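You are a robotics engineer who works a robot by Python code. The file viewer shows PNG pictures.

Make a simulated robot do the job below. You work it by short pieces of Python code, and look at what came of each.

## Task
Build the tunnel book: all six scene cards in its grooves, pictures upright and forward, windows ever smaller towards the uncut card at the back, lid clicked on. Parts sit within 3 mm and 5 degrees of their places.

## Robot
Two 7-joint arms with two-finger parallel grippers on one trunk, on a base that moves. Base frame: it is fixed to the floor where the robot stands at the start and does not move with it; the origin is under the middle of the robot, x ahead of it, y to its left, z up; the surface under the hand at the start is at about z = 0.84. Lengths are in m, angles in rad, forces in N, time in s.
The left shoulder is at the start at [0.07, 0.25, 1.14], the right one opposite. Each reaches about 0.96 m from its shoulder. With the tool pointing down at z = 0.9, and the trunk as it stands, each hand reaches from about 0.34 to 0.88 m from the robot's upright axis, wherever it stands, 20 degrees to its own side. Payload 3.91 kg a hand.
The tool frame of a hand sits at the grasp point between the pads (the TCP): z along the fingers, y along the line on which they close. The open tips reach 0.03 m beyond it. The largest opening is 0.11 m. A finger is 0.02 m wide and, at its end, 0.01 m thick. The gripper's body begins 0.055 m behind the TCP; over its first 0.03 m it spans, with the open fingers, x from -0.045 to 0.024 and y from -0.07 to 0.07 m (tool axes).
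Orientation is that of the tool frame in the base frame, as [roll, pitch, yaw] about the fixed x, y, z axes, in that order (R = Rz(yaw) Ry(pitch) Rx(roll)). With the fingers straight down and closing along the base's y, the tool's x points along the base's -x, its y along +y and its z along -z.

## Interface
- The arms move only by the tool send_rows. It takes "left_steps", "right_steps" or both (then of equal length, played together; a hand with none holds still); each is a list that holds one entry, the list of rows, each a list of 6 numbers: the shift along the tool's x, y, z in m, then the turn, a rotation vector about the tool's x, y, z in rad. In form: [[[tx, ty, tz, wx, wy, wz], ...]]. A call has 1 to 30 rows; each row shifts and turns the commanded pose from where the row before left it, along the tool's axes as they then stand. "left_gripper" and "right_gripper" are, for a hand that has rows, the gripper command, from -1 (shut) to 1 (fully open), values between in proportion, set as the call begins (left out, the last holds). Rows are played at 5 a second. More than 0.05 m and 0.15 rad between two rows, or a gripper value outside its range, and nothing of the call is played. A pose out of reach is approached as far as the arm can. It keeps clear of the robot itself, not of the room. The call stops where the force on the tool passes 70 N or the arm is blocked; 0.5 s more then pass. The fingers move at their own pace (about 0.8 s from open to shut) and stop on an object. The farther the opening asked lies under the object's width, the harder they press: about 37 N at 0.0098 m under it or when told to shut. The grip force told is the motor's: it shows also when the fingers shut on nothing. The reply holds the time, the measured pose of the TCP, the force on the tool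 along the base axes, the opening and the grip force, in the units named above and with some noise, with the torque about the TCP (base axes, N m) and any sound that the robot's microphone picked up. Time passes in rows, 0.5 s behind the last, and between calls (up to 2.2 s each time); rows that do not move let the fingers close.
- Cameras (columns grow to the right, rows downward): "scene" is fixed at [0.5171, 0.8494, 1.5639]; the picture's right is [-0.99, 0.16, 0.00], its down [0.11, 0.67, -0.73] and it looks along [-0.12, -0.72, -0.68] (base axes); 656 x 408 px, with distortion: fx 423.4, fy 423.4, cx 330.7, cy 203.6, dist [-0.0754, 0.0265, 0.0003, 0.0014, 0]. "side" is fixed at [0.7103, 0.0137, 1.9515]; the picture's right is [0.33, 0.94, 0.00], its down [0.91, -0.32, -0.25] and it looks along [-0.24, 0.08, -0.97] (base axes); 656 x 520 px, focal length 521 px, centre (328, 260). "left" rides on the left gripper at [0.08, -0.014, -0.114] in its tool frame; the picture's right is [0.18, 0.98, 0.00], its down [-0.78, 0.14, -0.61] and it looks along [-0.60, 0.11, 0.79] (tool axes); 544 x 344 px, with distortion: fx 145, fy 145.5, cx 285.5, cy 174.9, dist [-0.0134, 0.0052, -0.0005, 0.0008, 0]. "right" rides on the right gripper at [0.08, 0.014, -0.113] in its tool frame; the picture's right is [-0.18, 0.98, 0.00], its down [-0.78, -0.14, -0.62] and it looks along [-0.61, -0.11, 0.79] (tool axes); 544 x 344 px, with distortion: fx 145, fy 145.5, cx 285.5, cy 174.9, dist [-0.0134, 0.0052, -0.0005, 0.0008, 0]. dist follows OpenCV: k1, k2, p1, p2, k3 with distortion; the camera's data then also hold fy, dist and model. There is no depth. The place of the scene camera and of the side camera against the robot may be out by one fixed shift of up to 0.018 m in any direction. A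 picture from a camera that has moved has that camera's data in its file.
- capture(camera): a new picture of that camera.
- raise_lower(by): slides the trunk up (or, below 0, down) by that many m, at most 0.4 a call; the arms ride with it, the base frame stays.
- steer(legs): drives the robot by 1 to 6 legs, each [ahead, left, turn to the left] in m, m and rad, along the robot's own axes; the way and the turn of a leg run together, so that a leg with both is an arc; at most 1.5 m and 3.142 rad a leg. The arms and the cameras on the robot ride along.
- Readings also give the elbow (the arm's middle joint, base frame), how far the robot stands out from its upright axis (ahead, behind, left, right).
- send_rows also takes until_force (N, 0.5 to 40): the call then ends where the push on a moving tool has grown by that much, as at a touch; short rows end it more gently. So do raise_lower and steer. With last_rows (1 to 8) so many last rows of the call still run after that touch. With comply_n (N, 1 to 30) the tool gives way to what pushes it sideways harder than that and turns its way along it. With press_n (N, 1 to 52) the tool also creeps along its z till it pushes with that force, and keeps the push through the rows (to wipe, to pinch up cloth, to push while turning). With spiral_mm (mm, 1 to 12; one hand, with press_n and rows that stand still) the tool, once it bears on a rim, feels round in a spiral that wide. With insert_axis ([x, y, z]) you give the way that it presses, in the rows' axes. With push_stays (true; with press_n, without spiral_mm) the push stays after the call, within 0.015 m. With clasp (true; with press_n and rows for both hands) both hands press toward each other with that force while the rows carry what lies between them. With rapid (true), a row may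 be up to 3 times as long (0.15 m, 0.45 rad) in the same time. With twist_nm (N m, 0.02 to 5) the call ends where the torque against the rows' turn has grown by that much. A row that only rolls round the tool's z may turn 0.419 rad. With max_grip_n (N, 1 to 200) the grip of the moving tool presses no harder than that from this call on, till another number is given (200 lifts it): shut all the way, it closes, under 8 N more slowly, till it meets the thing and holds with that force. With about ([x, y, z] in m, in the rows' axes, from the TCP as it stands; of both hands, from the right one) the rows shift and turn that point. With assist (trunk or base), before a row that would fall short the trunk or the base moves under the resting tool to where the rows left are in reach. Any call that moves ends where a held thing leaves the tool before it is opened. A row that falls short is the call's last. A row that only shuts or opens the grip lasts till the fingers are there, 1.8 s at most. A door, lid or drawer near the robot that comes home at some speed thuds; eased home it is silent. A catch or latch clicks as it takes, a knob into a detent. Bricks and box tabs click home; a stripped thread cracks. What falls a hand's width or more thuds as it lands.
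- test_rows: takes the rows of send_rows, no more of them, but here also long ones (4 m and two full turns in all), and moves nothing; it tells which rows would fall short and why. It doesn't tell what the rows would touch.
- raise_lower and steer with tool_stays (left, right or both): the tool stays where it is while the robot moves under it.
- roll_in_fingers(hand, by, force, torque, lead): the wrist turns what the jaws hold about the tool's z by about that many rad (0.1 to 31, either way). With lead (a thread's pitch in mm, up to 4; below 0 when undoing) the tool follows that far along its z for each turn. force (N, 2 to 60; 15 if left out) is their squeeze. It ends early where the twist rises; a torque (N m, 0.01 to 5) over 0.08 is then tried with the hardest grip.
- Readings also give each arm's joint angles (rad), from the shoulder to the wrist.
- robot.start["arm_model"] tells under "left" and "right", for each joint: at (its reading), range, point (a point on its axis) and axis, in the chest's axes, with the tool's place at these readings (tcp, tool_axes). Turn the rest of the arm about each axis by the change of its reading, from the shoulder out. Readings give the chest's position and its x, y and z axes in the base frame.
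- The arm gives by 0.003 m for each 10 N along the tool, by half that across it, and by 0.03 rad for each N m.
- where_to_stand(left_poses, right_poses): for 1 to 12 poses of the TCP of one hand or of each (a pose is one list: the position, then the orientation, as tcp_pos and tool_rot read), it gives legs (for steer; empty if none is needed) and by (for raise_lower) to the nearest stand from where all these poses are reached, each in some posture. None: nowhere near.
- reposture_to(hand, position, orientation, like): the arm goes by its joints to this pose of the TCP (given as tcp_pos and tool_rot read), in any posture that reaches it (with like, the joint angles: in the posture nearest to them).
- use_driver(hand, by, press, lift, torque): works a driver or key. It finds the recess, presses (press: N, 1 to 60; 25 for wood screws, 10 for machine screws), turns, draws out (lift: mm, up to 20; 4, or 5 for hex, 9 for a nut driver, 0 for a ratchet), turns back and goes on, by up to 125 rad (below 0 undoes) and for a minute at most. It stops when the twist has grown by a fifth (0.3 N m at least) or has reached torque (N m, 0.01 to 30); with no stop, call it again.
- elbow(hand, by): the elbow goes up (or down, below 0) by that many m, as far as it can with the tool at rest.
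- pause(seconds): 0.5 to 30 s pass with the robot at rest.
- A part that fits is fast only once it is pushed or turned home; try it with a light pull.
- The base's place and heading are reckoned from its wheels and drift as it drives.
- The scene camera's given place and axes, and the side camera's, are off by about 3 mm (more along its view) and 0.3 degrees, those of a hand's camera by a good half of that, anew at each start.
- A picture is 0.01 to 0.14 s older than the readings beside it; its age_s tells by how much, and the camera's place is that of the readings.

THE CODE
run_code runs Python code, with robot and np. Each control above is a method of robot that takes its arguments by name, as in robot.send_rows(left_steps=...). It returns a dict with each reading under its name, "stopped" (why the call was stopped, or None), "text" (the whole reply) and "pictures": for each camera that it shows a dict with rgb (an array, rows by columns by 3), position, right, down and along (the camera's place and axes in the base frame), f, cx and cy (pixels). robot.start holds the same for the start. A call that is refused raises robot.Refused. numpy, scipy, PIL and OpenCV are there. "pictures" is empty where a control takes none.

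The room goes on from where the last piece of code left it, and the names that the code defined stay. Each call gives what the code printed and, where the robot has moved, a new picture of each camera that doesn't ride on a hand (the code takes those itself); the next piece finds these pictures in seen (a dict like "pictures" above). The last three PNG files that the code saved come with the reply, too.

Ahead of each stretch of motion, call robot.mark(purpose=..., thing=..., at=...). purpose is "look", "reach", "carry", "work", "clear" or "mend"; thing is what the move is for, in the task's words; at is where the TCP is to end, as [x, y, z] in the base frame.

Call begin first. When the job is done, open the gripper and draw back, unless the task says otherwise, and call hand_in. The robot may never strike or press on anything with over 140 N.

Request:
begin()

```text
The code runs in /workdir/runs/start0.
time_s: 0.0
left_tcp_pos: [0.4539, 0.3526, 1.1768]
left_tool_rot: [-3.139, 0.001, 3.141]
left_ft_force: [0.7, 0.0, 0.2]
left_ft_torque: [-0.01, 0.01, -0.01]
left_finger_gap: 0.1102
left_gripper_force: 0.1
left_joint angles: [1.911, 1.152, -1.323, 1.984, 1.95, -2.012, 0.937]
left_elbow: [0.2413, 0.6074, 1.2042]
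right_tcp_pos: [0.574, -0.062, 1.1286]
right_tool_rot: [-3.14, 0.0, 3.141]
right_ft_force: [0.0, 0.0, -0.4]
right_ft_torque: [0.0, -0.04, -0.02]
right_finger_gap: 0.1101
right_gripper_force: 0.1
right_joint angles: [1.609, 0.367, -1.141, 1.609, -1.517, 2.011, -1.88]
right_elbow: [0.4478, -0.3729, 1.162]
trunk travel left (down, up): [-0.575, 0.365]
robot x, y, heading: [-0.0028, 0.0001, 0.002]
stands out: [0.625, 0.29, 0.687, 0.455]
chest position: [0.0043, 0.0009, 1.1389]
chest axes: [[1.0, 0.0, -0.0038], [0.0, 1.0, -0.0011], [0.0038, 0.0011, 1.0]]
at 0 s; pictures: scene, side
```

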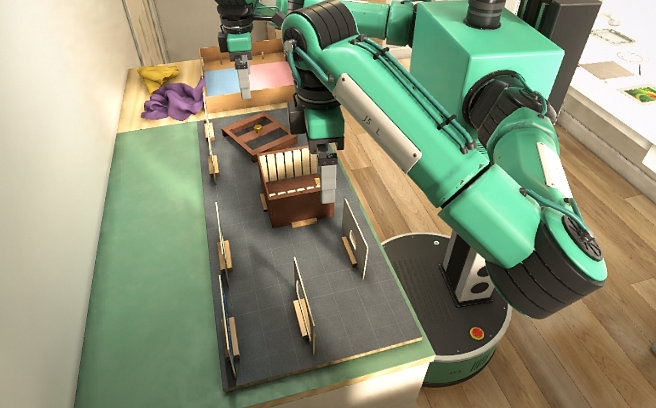

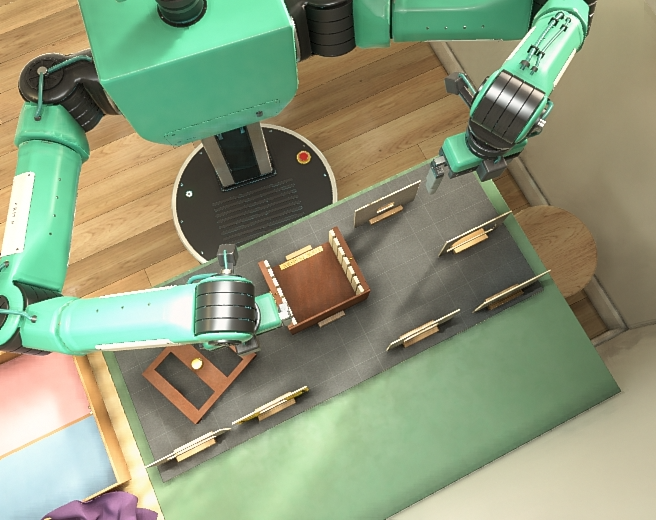

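```python
import numpy as np, cv2
from PIL import Image
print(robot.start.keys())
for k,v in robot.start.items():
    if k not in('pictures','text'): print(k,v)
P={}
for c in ['scene','side','left','right']:
    r=robot.capture(camera=c)
    p=r['pictures'][c]; P[c]=p
    print(c,{k:v for k,v in p.items() if k!='rgb'})
def save(img,name,s=1,box=None):
    if box is not None:
        x0,y0,x1,y1=box; img=img[y0:y1,x0:x1]
    im=cv2.resize(np.ascontiguousarray(img),None,fx=s,fy=s,interpolation=cv2.INTER_CUBIC)
    Image.fromarray(im).save(name)
save(P['left']['rgb'],'l.png',2.5)
save(P['right']['rgb'],'r.png',2.5)
save(P['side']['rgb'],'s.png',3,(120,150,580,500))
```

```text
dict_keys(['stopped', 'text', 'time_s', 'left_tcp_pos', 'left_tool_rot', 'left_ft_force', 'left_ft_torque', 'left_finger_gap', 'left_gripper_force', 'left_joint angles', 'left_elbow', 'right_tcp_pos', 'right_tool_rot', 'right_ft_force', 'right_ft_torque', 'right_finger_gap', 'right_gripper_force', 'right_joint angles', 'right_elbow', 'trunk travel left (down, up)', 'robot x, y, heading', 'stands out', 'chest position', 'chest axes', 'pictures', 'arm_model'])
stopped None
time_s 0.0
left_tcp_pos [0.4539, 0.3526, 1.1768]
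left_tool_rot [-3.139, 0.001, 3.141]
left_ft_force [0.7, 0.0, 0.2]
left_ft_torque [-0.01, 0.01, -0.01]
left_finger_gap 0.1102
left_gripper_force 0.1
left_joint angles [1.911, 1.152, -1.323, 1.984, 1.95, -2.012, 0.937]
left_elbow [0.2413, 0.6074, 1.2042]
right_tcp_pos [0.574, -0.062, 1.1286]
right_tool_rot [-3.14, 0.0, 3.141]
right_ft_force [0.0, 0.0, -0.4]
right_ft_torque [0.0, -0.04, -0.02]
right_finger_gap 0.1101
right_gripper_force 0.1
right_joint angles [1.609, 0.367, -1.141, 1.609, -1.517, 2.011, -1.88]
right_elbow [0.4478, -0.3729, 1.162]
trunk travel left (down, up) [-0.575, 0.365]
robot x, y, heading [-0.0028, 0.0001, 0.002]
stands out [0.625, 0.29, 0.687, 0.455]
chest position [0.0043, 0.0009, 1.1389]
chest axes [[1.0, 0.0, -0.0038], [0.0, 1.0, -0.0011], [0.0038, 0.0011, 1.0]]
arm_model {'left': {'at': [1.91148, 1.15122, -1.32244, 1.98461, 1.95006, -2.01149, 0.93724], 'range': [[-1.15192, 2.96706], [-0.40143, 2.56563], [-2.56563, 2.56563], [0.03491, 2.51327], [-2.86234, 2.86234], [-2.00713, 2.00713], [-3.00197, 3.00197]], 'point': [[0.0657, 0.1731, 0.0008], [0.0657, 0.2487, 0.0009], [0.1117, 0.3583, 0.0175], [0.2341, 0.606, 0.0669], [0.3102, 0.5332, 0.1245], [0.4442, 0.3497, 0.2326], [0.4446, 0.3498, 0.1776]], 'axis': [[0.0, -1.0, -0.0011], [-0.3377, -0.0011, 0.9413], [-0.3835, -0.9131, -0.1386], [0.5386, -0.0992, -0.8367], [-0.5327, 0.7293, -0.4294], [-0.8058, -0.5921, -0.0061], [-0.0068, -0.0011, 1.0]], 'slides': [False, False, False, False, False, False, False], 'tcp': [0.4455, 0.3499, 0.0426], 'tool_axes': [[-1.0, -0.0001, -0.0068], [-0.0001, 1.0, 0.0011], [0.0068, 0.0011, -1.0]]}, 'right': {'at': [1.60937, 0.36582, -1.14214, 1.6085, -1.51599, 2.0101, -1.8792], 'range': [[-1.15192, 2.96706], [-0.40143, 2.56563], [-2.56563, 2.56563], [0.03491, 2.51327], [-2.86234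, 2.86234], [-2.00713, 2.00713], [-3.00197, 3.00197]], 'point': [[0.0657, -0.1757, 0.0004], [0.0657, -0.2513, 0.0003], [0.1776, -0.2942, 0.005], [0.445, -0.3774, 0.0246], [0.4961, -0.2819, 0.0764], [0.5646, -0.065, 0.1841], [0.5649, -0.065, 0.1291]], 'axis': [[0.0, -1.0, -0.0011], [0.0424, 0.0011, -0.9991], [0.933, -0.3577, 0.0392], [-0.187, -0.3891, 0.902], [0.272, 0.8618, 0.4282], [-0.9528, 0.3036, -0.0059], [0.0066, 0.0013, -1.0]], 'slides': [False, False, False, False, False, False, False], 'tcp': [0.5658, -0.0648, -0.0059], 'tool_axes': [[-1.0, 0.0001, -0.0066], [0.0001, 1.0, 0.0013], [0.0066, 0.0013, -1.0]]}}
scene {'position': array([0.5171, 0.8494, 1.5639]), 'right': array([-0.9876,  0.1572,  0.    ]), 'down': array([ 0.1071,  0.6729, -0.7319]), 'along': array([-0.1151, -0.7228, -0.6814]), 'f': 423.4, 'cx': 330.7, 'cy': 203.6, 'fy': 423.4, 'dist': array([-0.0754,  0.0265,  0.0003,  0.0014,  0.    ]), 'model': 'radial', 'age_s': 0.033}
side {'position': array([0.7103, 0.0137, 1.9515]), 'right': array([0.3305, 0.9438, 0.    ]), 'down': array([ 0.9127, -0.3196, -0.2546]), 'along': array([-0.2403,  0.0842, -0.967 ]), 'f': 521.4, 'cx': 328.0, 'cy': 260.0, 'age_s': 0.051}
left {'position': array([0.3743, 0.3385, 1.292 ]), 'right': array([-1.793e-01,  9.838e-01, -7.000e-04]), 'down': array([0.7757, 0.1419, 0.6149]), 'along': array([ 0.6051,  0.1097, -0.7885]), 'f': 145.0, 'cx': 285.5, 'cy': 174.9, 'fy': 145.5, 'dist': array([-0.0134,  0.0052, -0.0005,  0.0008,  0.    ]), 'model': 'radial', 'age_s': 0.046}
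right {'position': array([ 0.4957, -0.0485,  1.2428]), 'right': array([ 0.1775,  0.9841, -0.0012]), 'down': array([ 0.7758, -0.1393,  0.6155]), 'along': array([ 0.6054, -0.1102, -0.7882]), 'f': 145.0, 'cx': 285.5, 'cy': 174.9, 'fy': 145.5, 'dist': array([-0.0134,  0.0052, -0.0005,  0.0008,  0.    ]), 'model': 'radial', 'age_s': 0.03}
at 0 s; pictures: l.png, r.png, s.png
```

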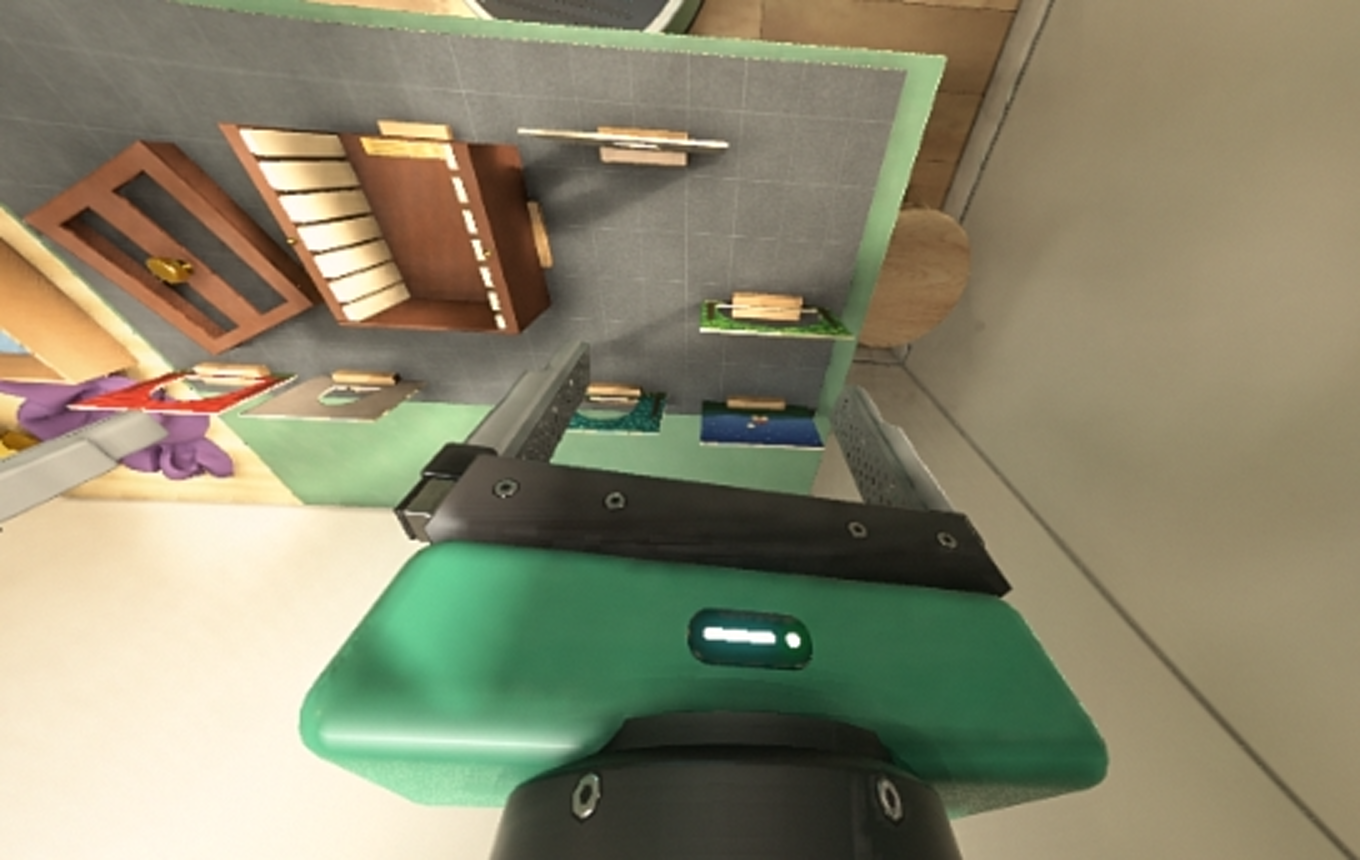

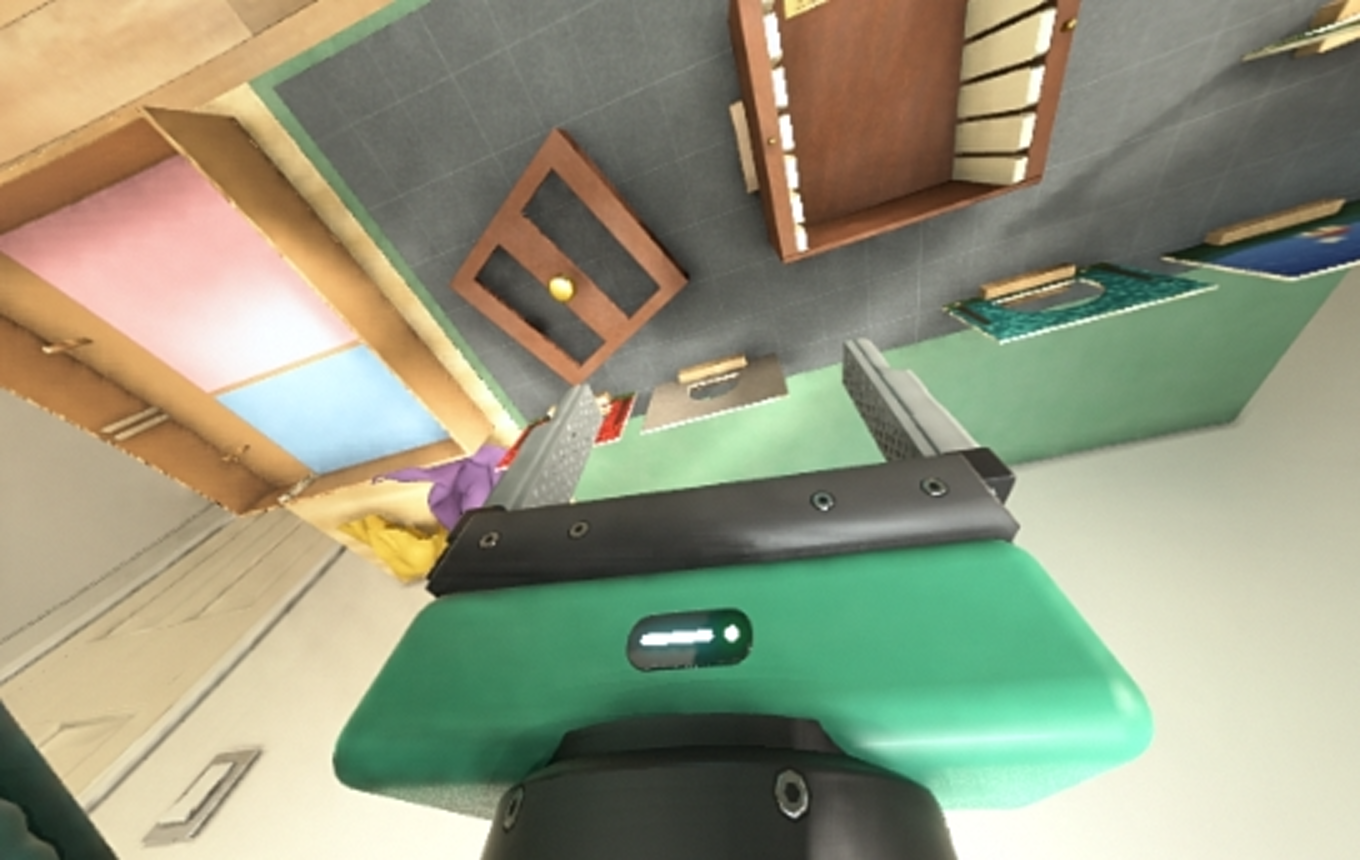

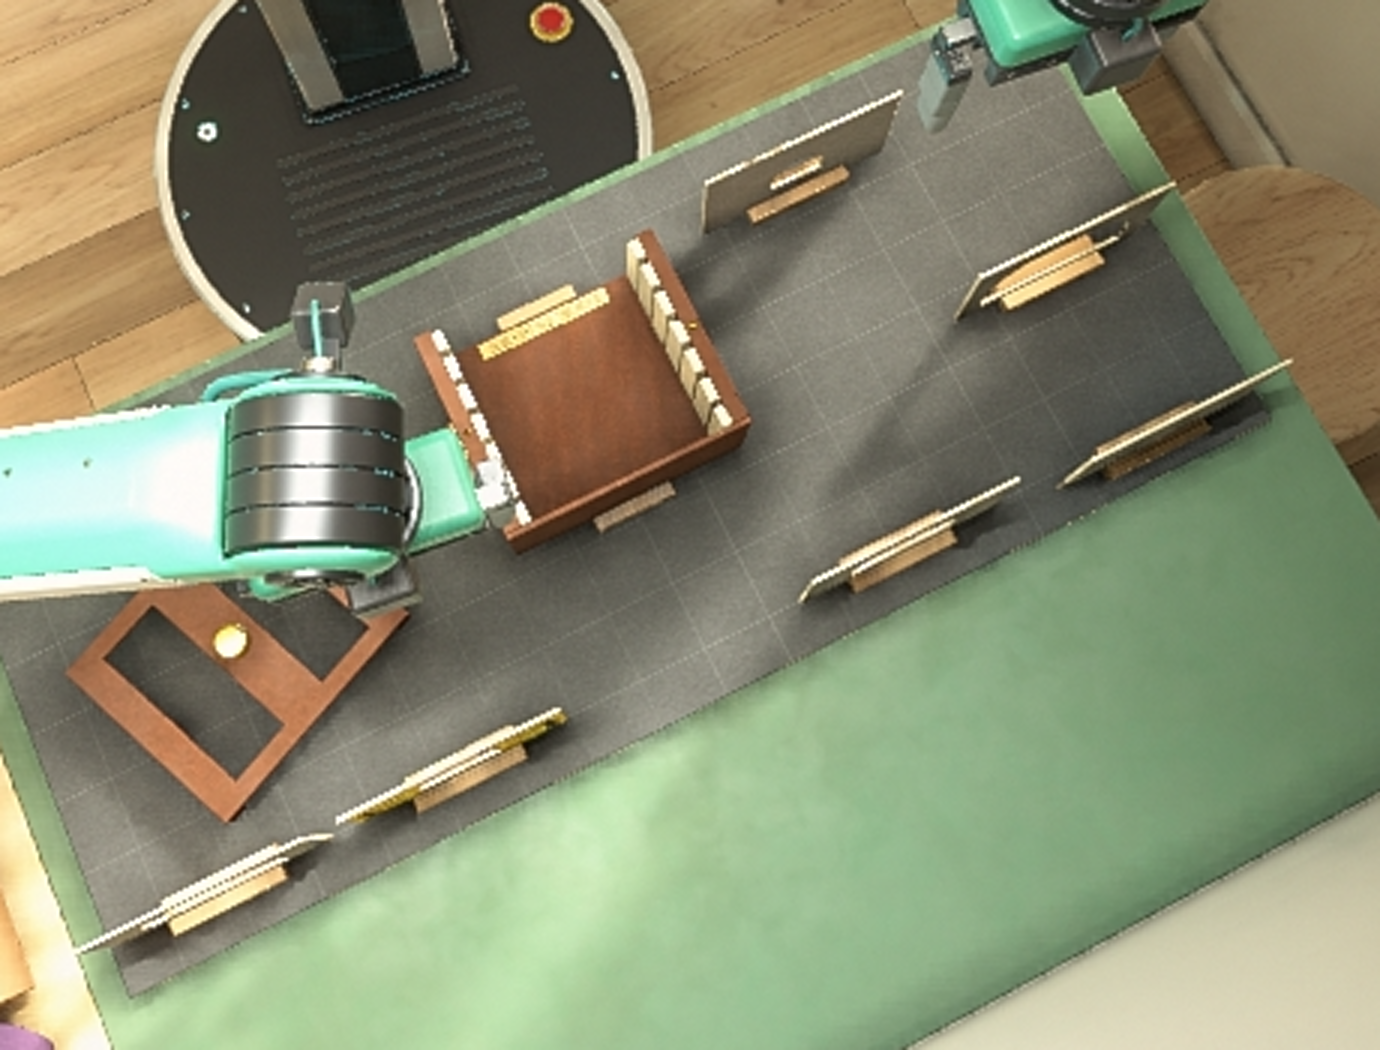

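```python
def cap(c,n=6):
    ims=[];
    for i in range(n):
        r=robot.capture(camera=c); p=r['pictures'][c]; ims.append(p['rgb'].astype(np.float32))
    q=dict(p); q['rgb']=np.clip(np.mean(ims,0),0,255).astype(np.uint8); q['f32']=np.mean(ims,0); q['r']={k:v for k,v in r.items() if k not in('pictures','text')}
    return q
def save(img,name,s=1,box=None,grid=False,gam=1.0,rot=False):
    x0,y0=0,0
    if box is not None:
        x0,y0,x1,y1=box; img=img[y0:y1,x0:x1]
    im=cv2.resize(np.ascontiguousarray(img),None,fx=s,fy=s,interpolation=cv2.INTER_LANCZOS4)
    if gam!=1: im=(255*(np.clip(im,0,255)/255.)**gam)
    im=np.ascontiguousarray(np.clip(im,0,255).astype(np.uint8))
    if grid:
        st=10 if s>=5 else 20
        for x in range((x0//st+1)*st,x0+img.shape[1],st):
            X=int((x-x0+.5)*s); cv2.line(im,(X,0),(X,8),(0,255,255),1); cv2.putText(im,str(x),(X-12,20),0,0.4,(0,255,255),1)
        for y in range((y0//st+1)*st,y0+img.shape[0],st):
            Y=int((y-y0+.5)*s); cv2.line(im,(0,Y),(8,Y),(0,255,255),1); cv2.putText(im,str(y),(10,Y+4),0,0.4,(0,255,255),1)
    if rot: im=im[::-1,::-1]
    Image.fromarray(im).save(name)
P0={c:cap(c,8) for c in ['scene','side','left','right']}
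print(P0['left']['r']['time_s'])
save(P0['scene']['f32'],'a.png',5,(180,90,440,400),True,0.8)
save(P0['left']['f32'],'b.png',5,(0,30,360,190),True,0.8)
save(P0['right']['f32'],'c.png',4,(170,0,544,200),True,0.8)
```

```text
Traceback (most recent call last):
  File "code2", line 24, in <module>
    print(P0['left']['r']['time_s'])
          ~~~~~~~~~~~~~~~^^^^^^^^^^
KeyError: 'time_s'
at 0 s; pictures: none, as the robot has not moved
```

```python
print(P0['left']['r'])
save(P0['scene']['f32'],'a.png',5,(180,90,440,400),True,0.8)
save(P0['left']['f32'],'b.png',5,(0,30,360,190),True,0.8)
save(P0['right']['f32'],'c.png',4,(170,0,544,200),True,0.8)
```

```text
{'stopped': None, 'taken': ''}
at 0 s; pictures: a.png, b.png, c.png
```

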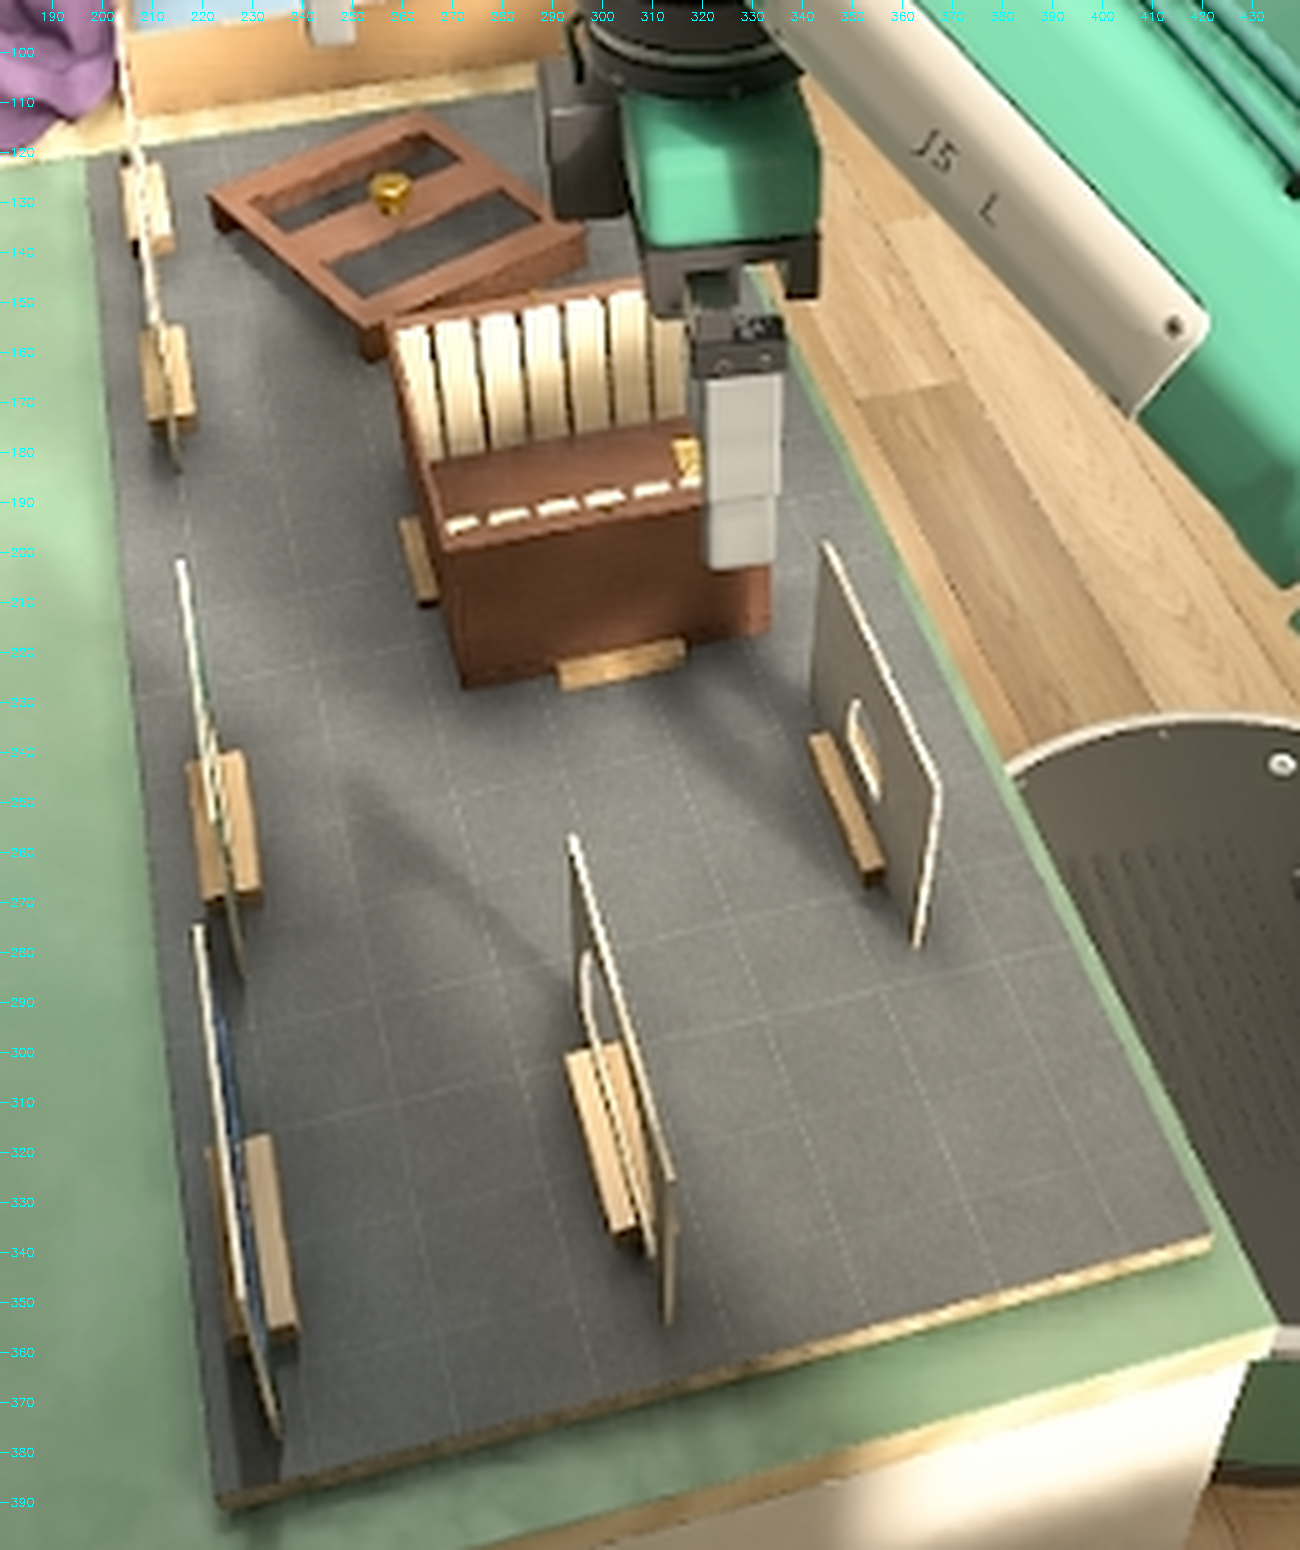

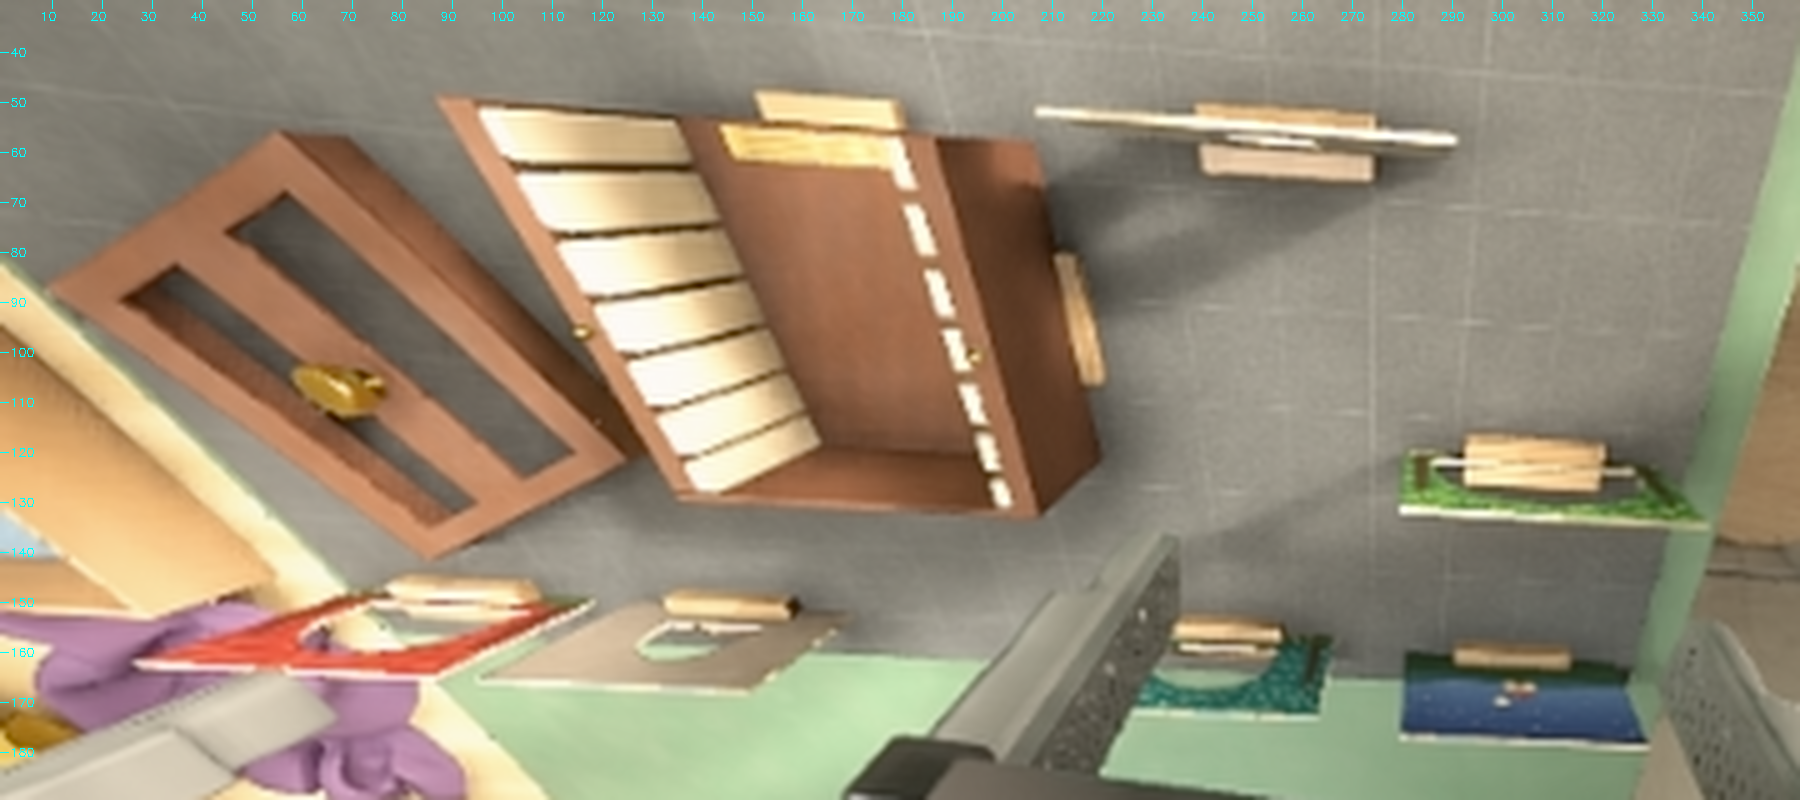

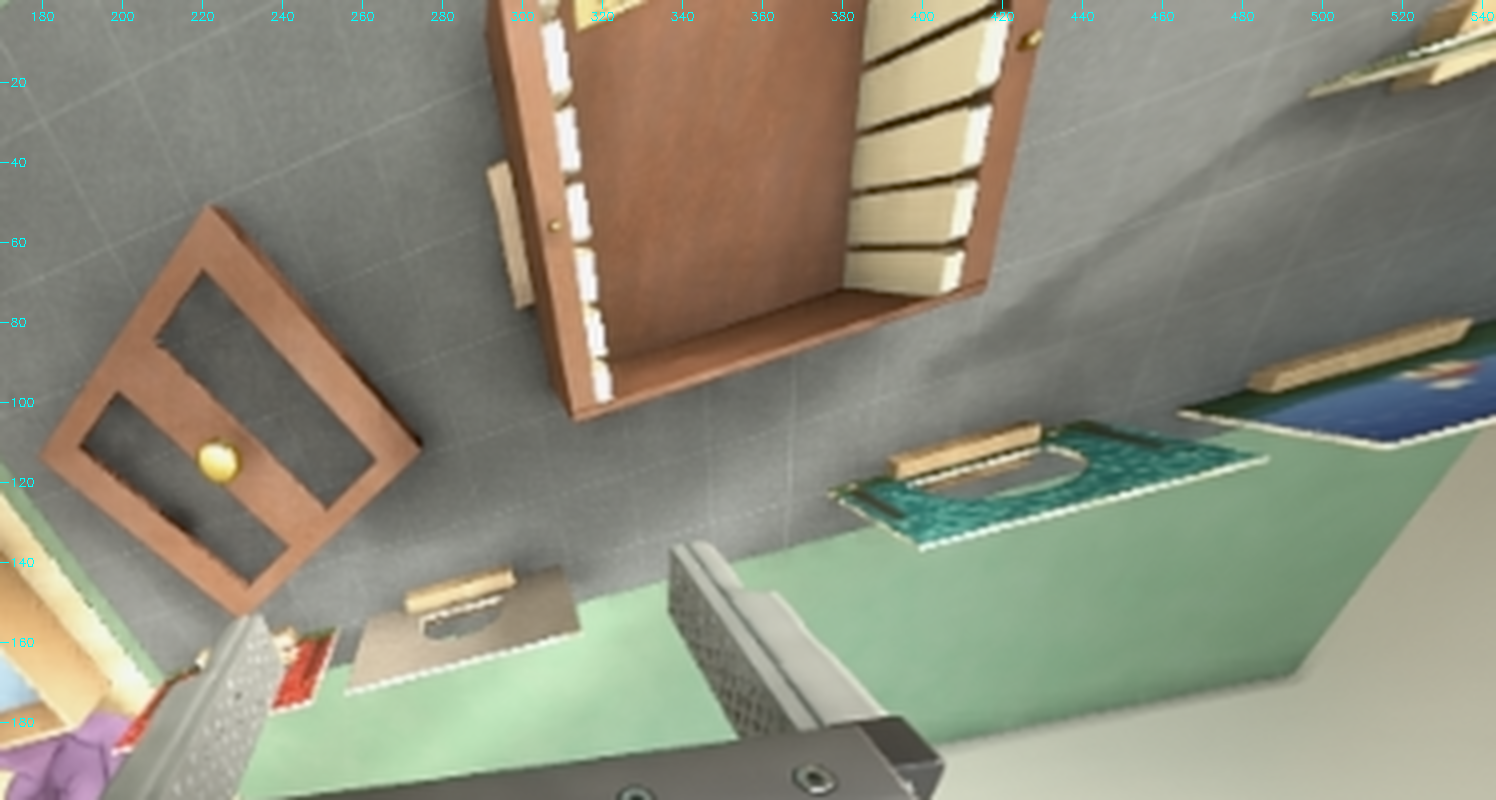

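```python
save(P0['side']['f32'],'a.png',9,(245,215,385,345),True,0.8)
save(P0['side']['f32'],'b.png',7,(345,165,565,365),True,0.8)
save(P0['side']['f32'],'c.png',7,(130,325,330,490),True,0.8)
```

```text
at 0 s; pictures: a.png, b.png, c.png
```

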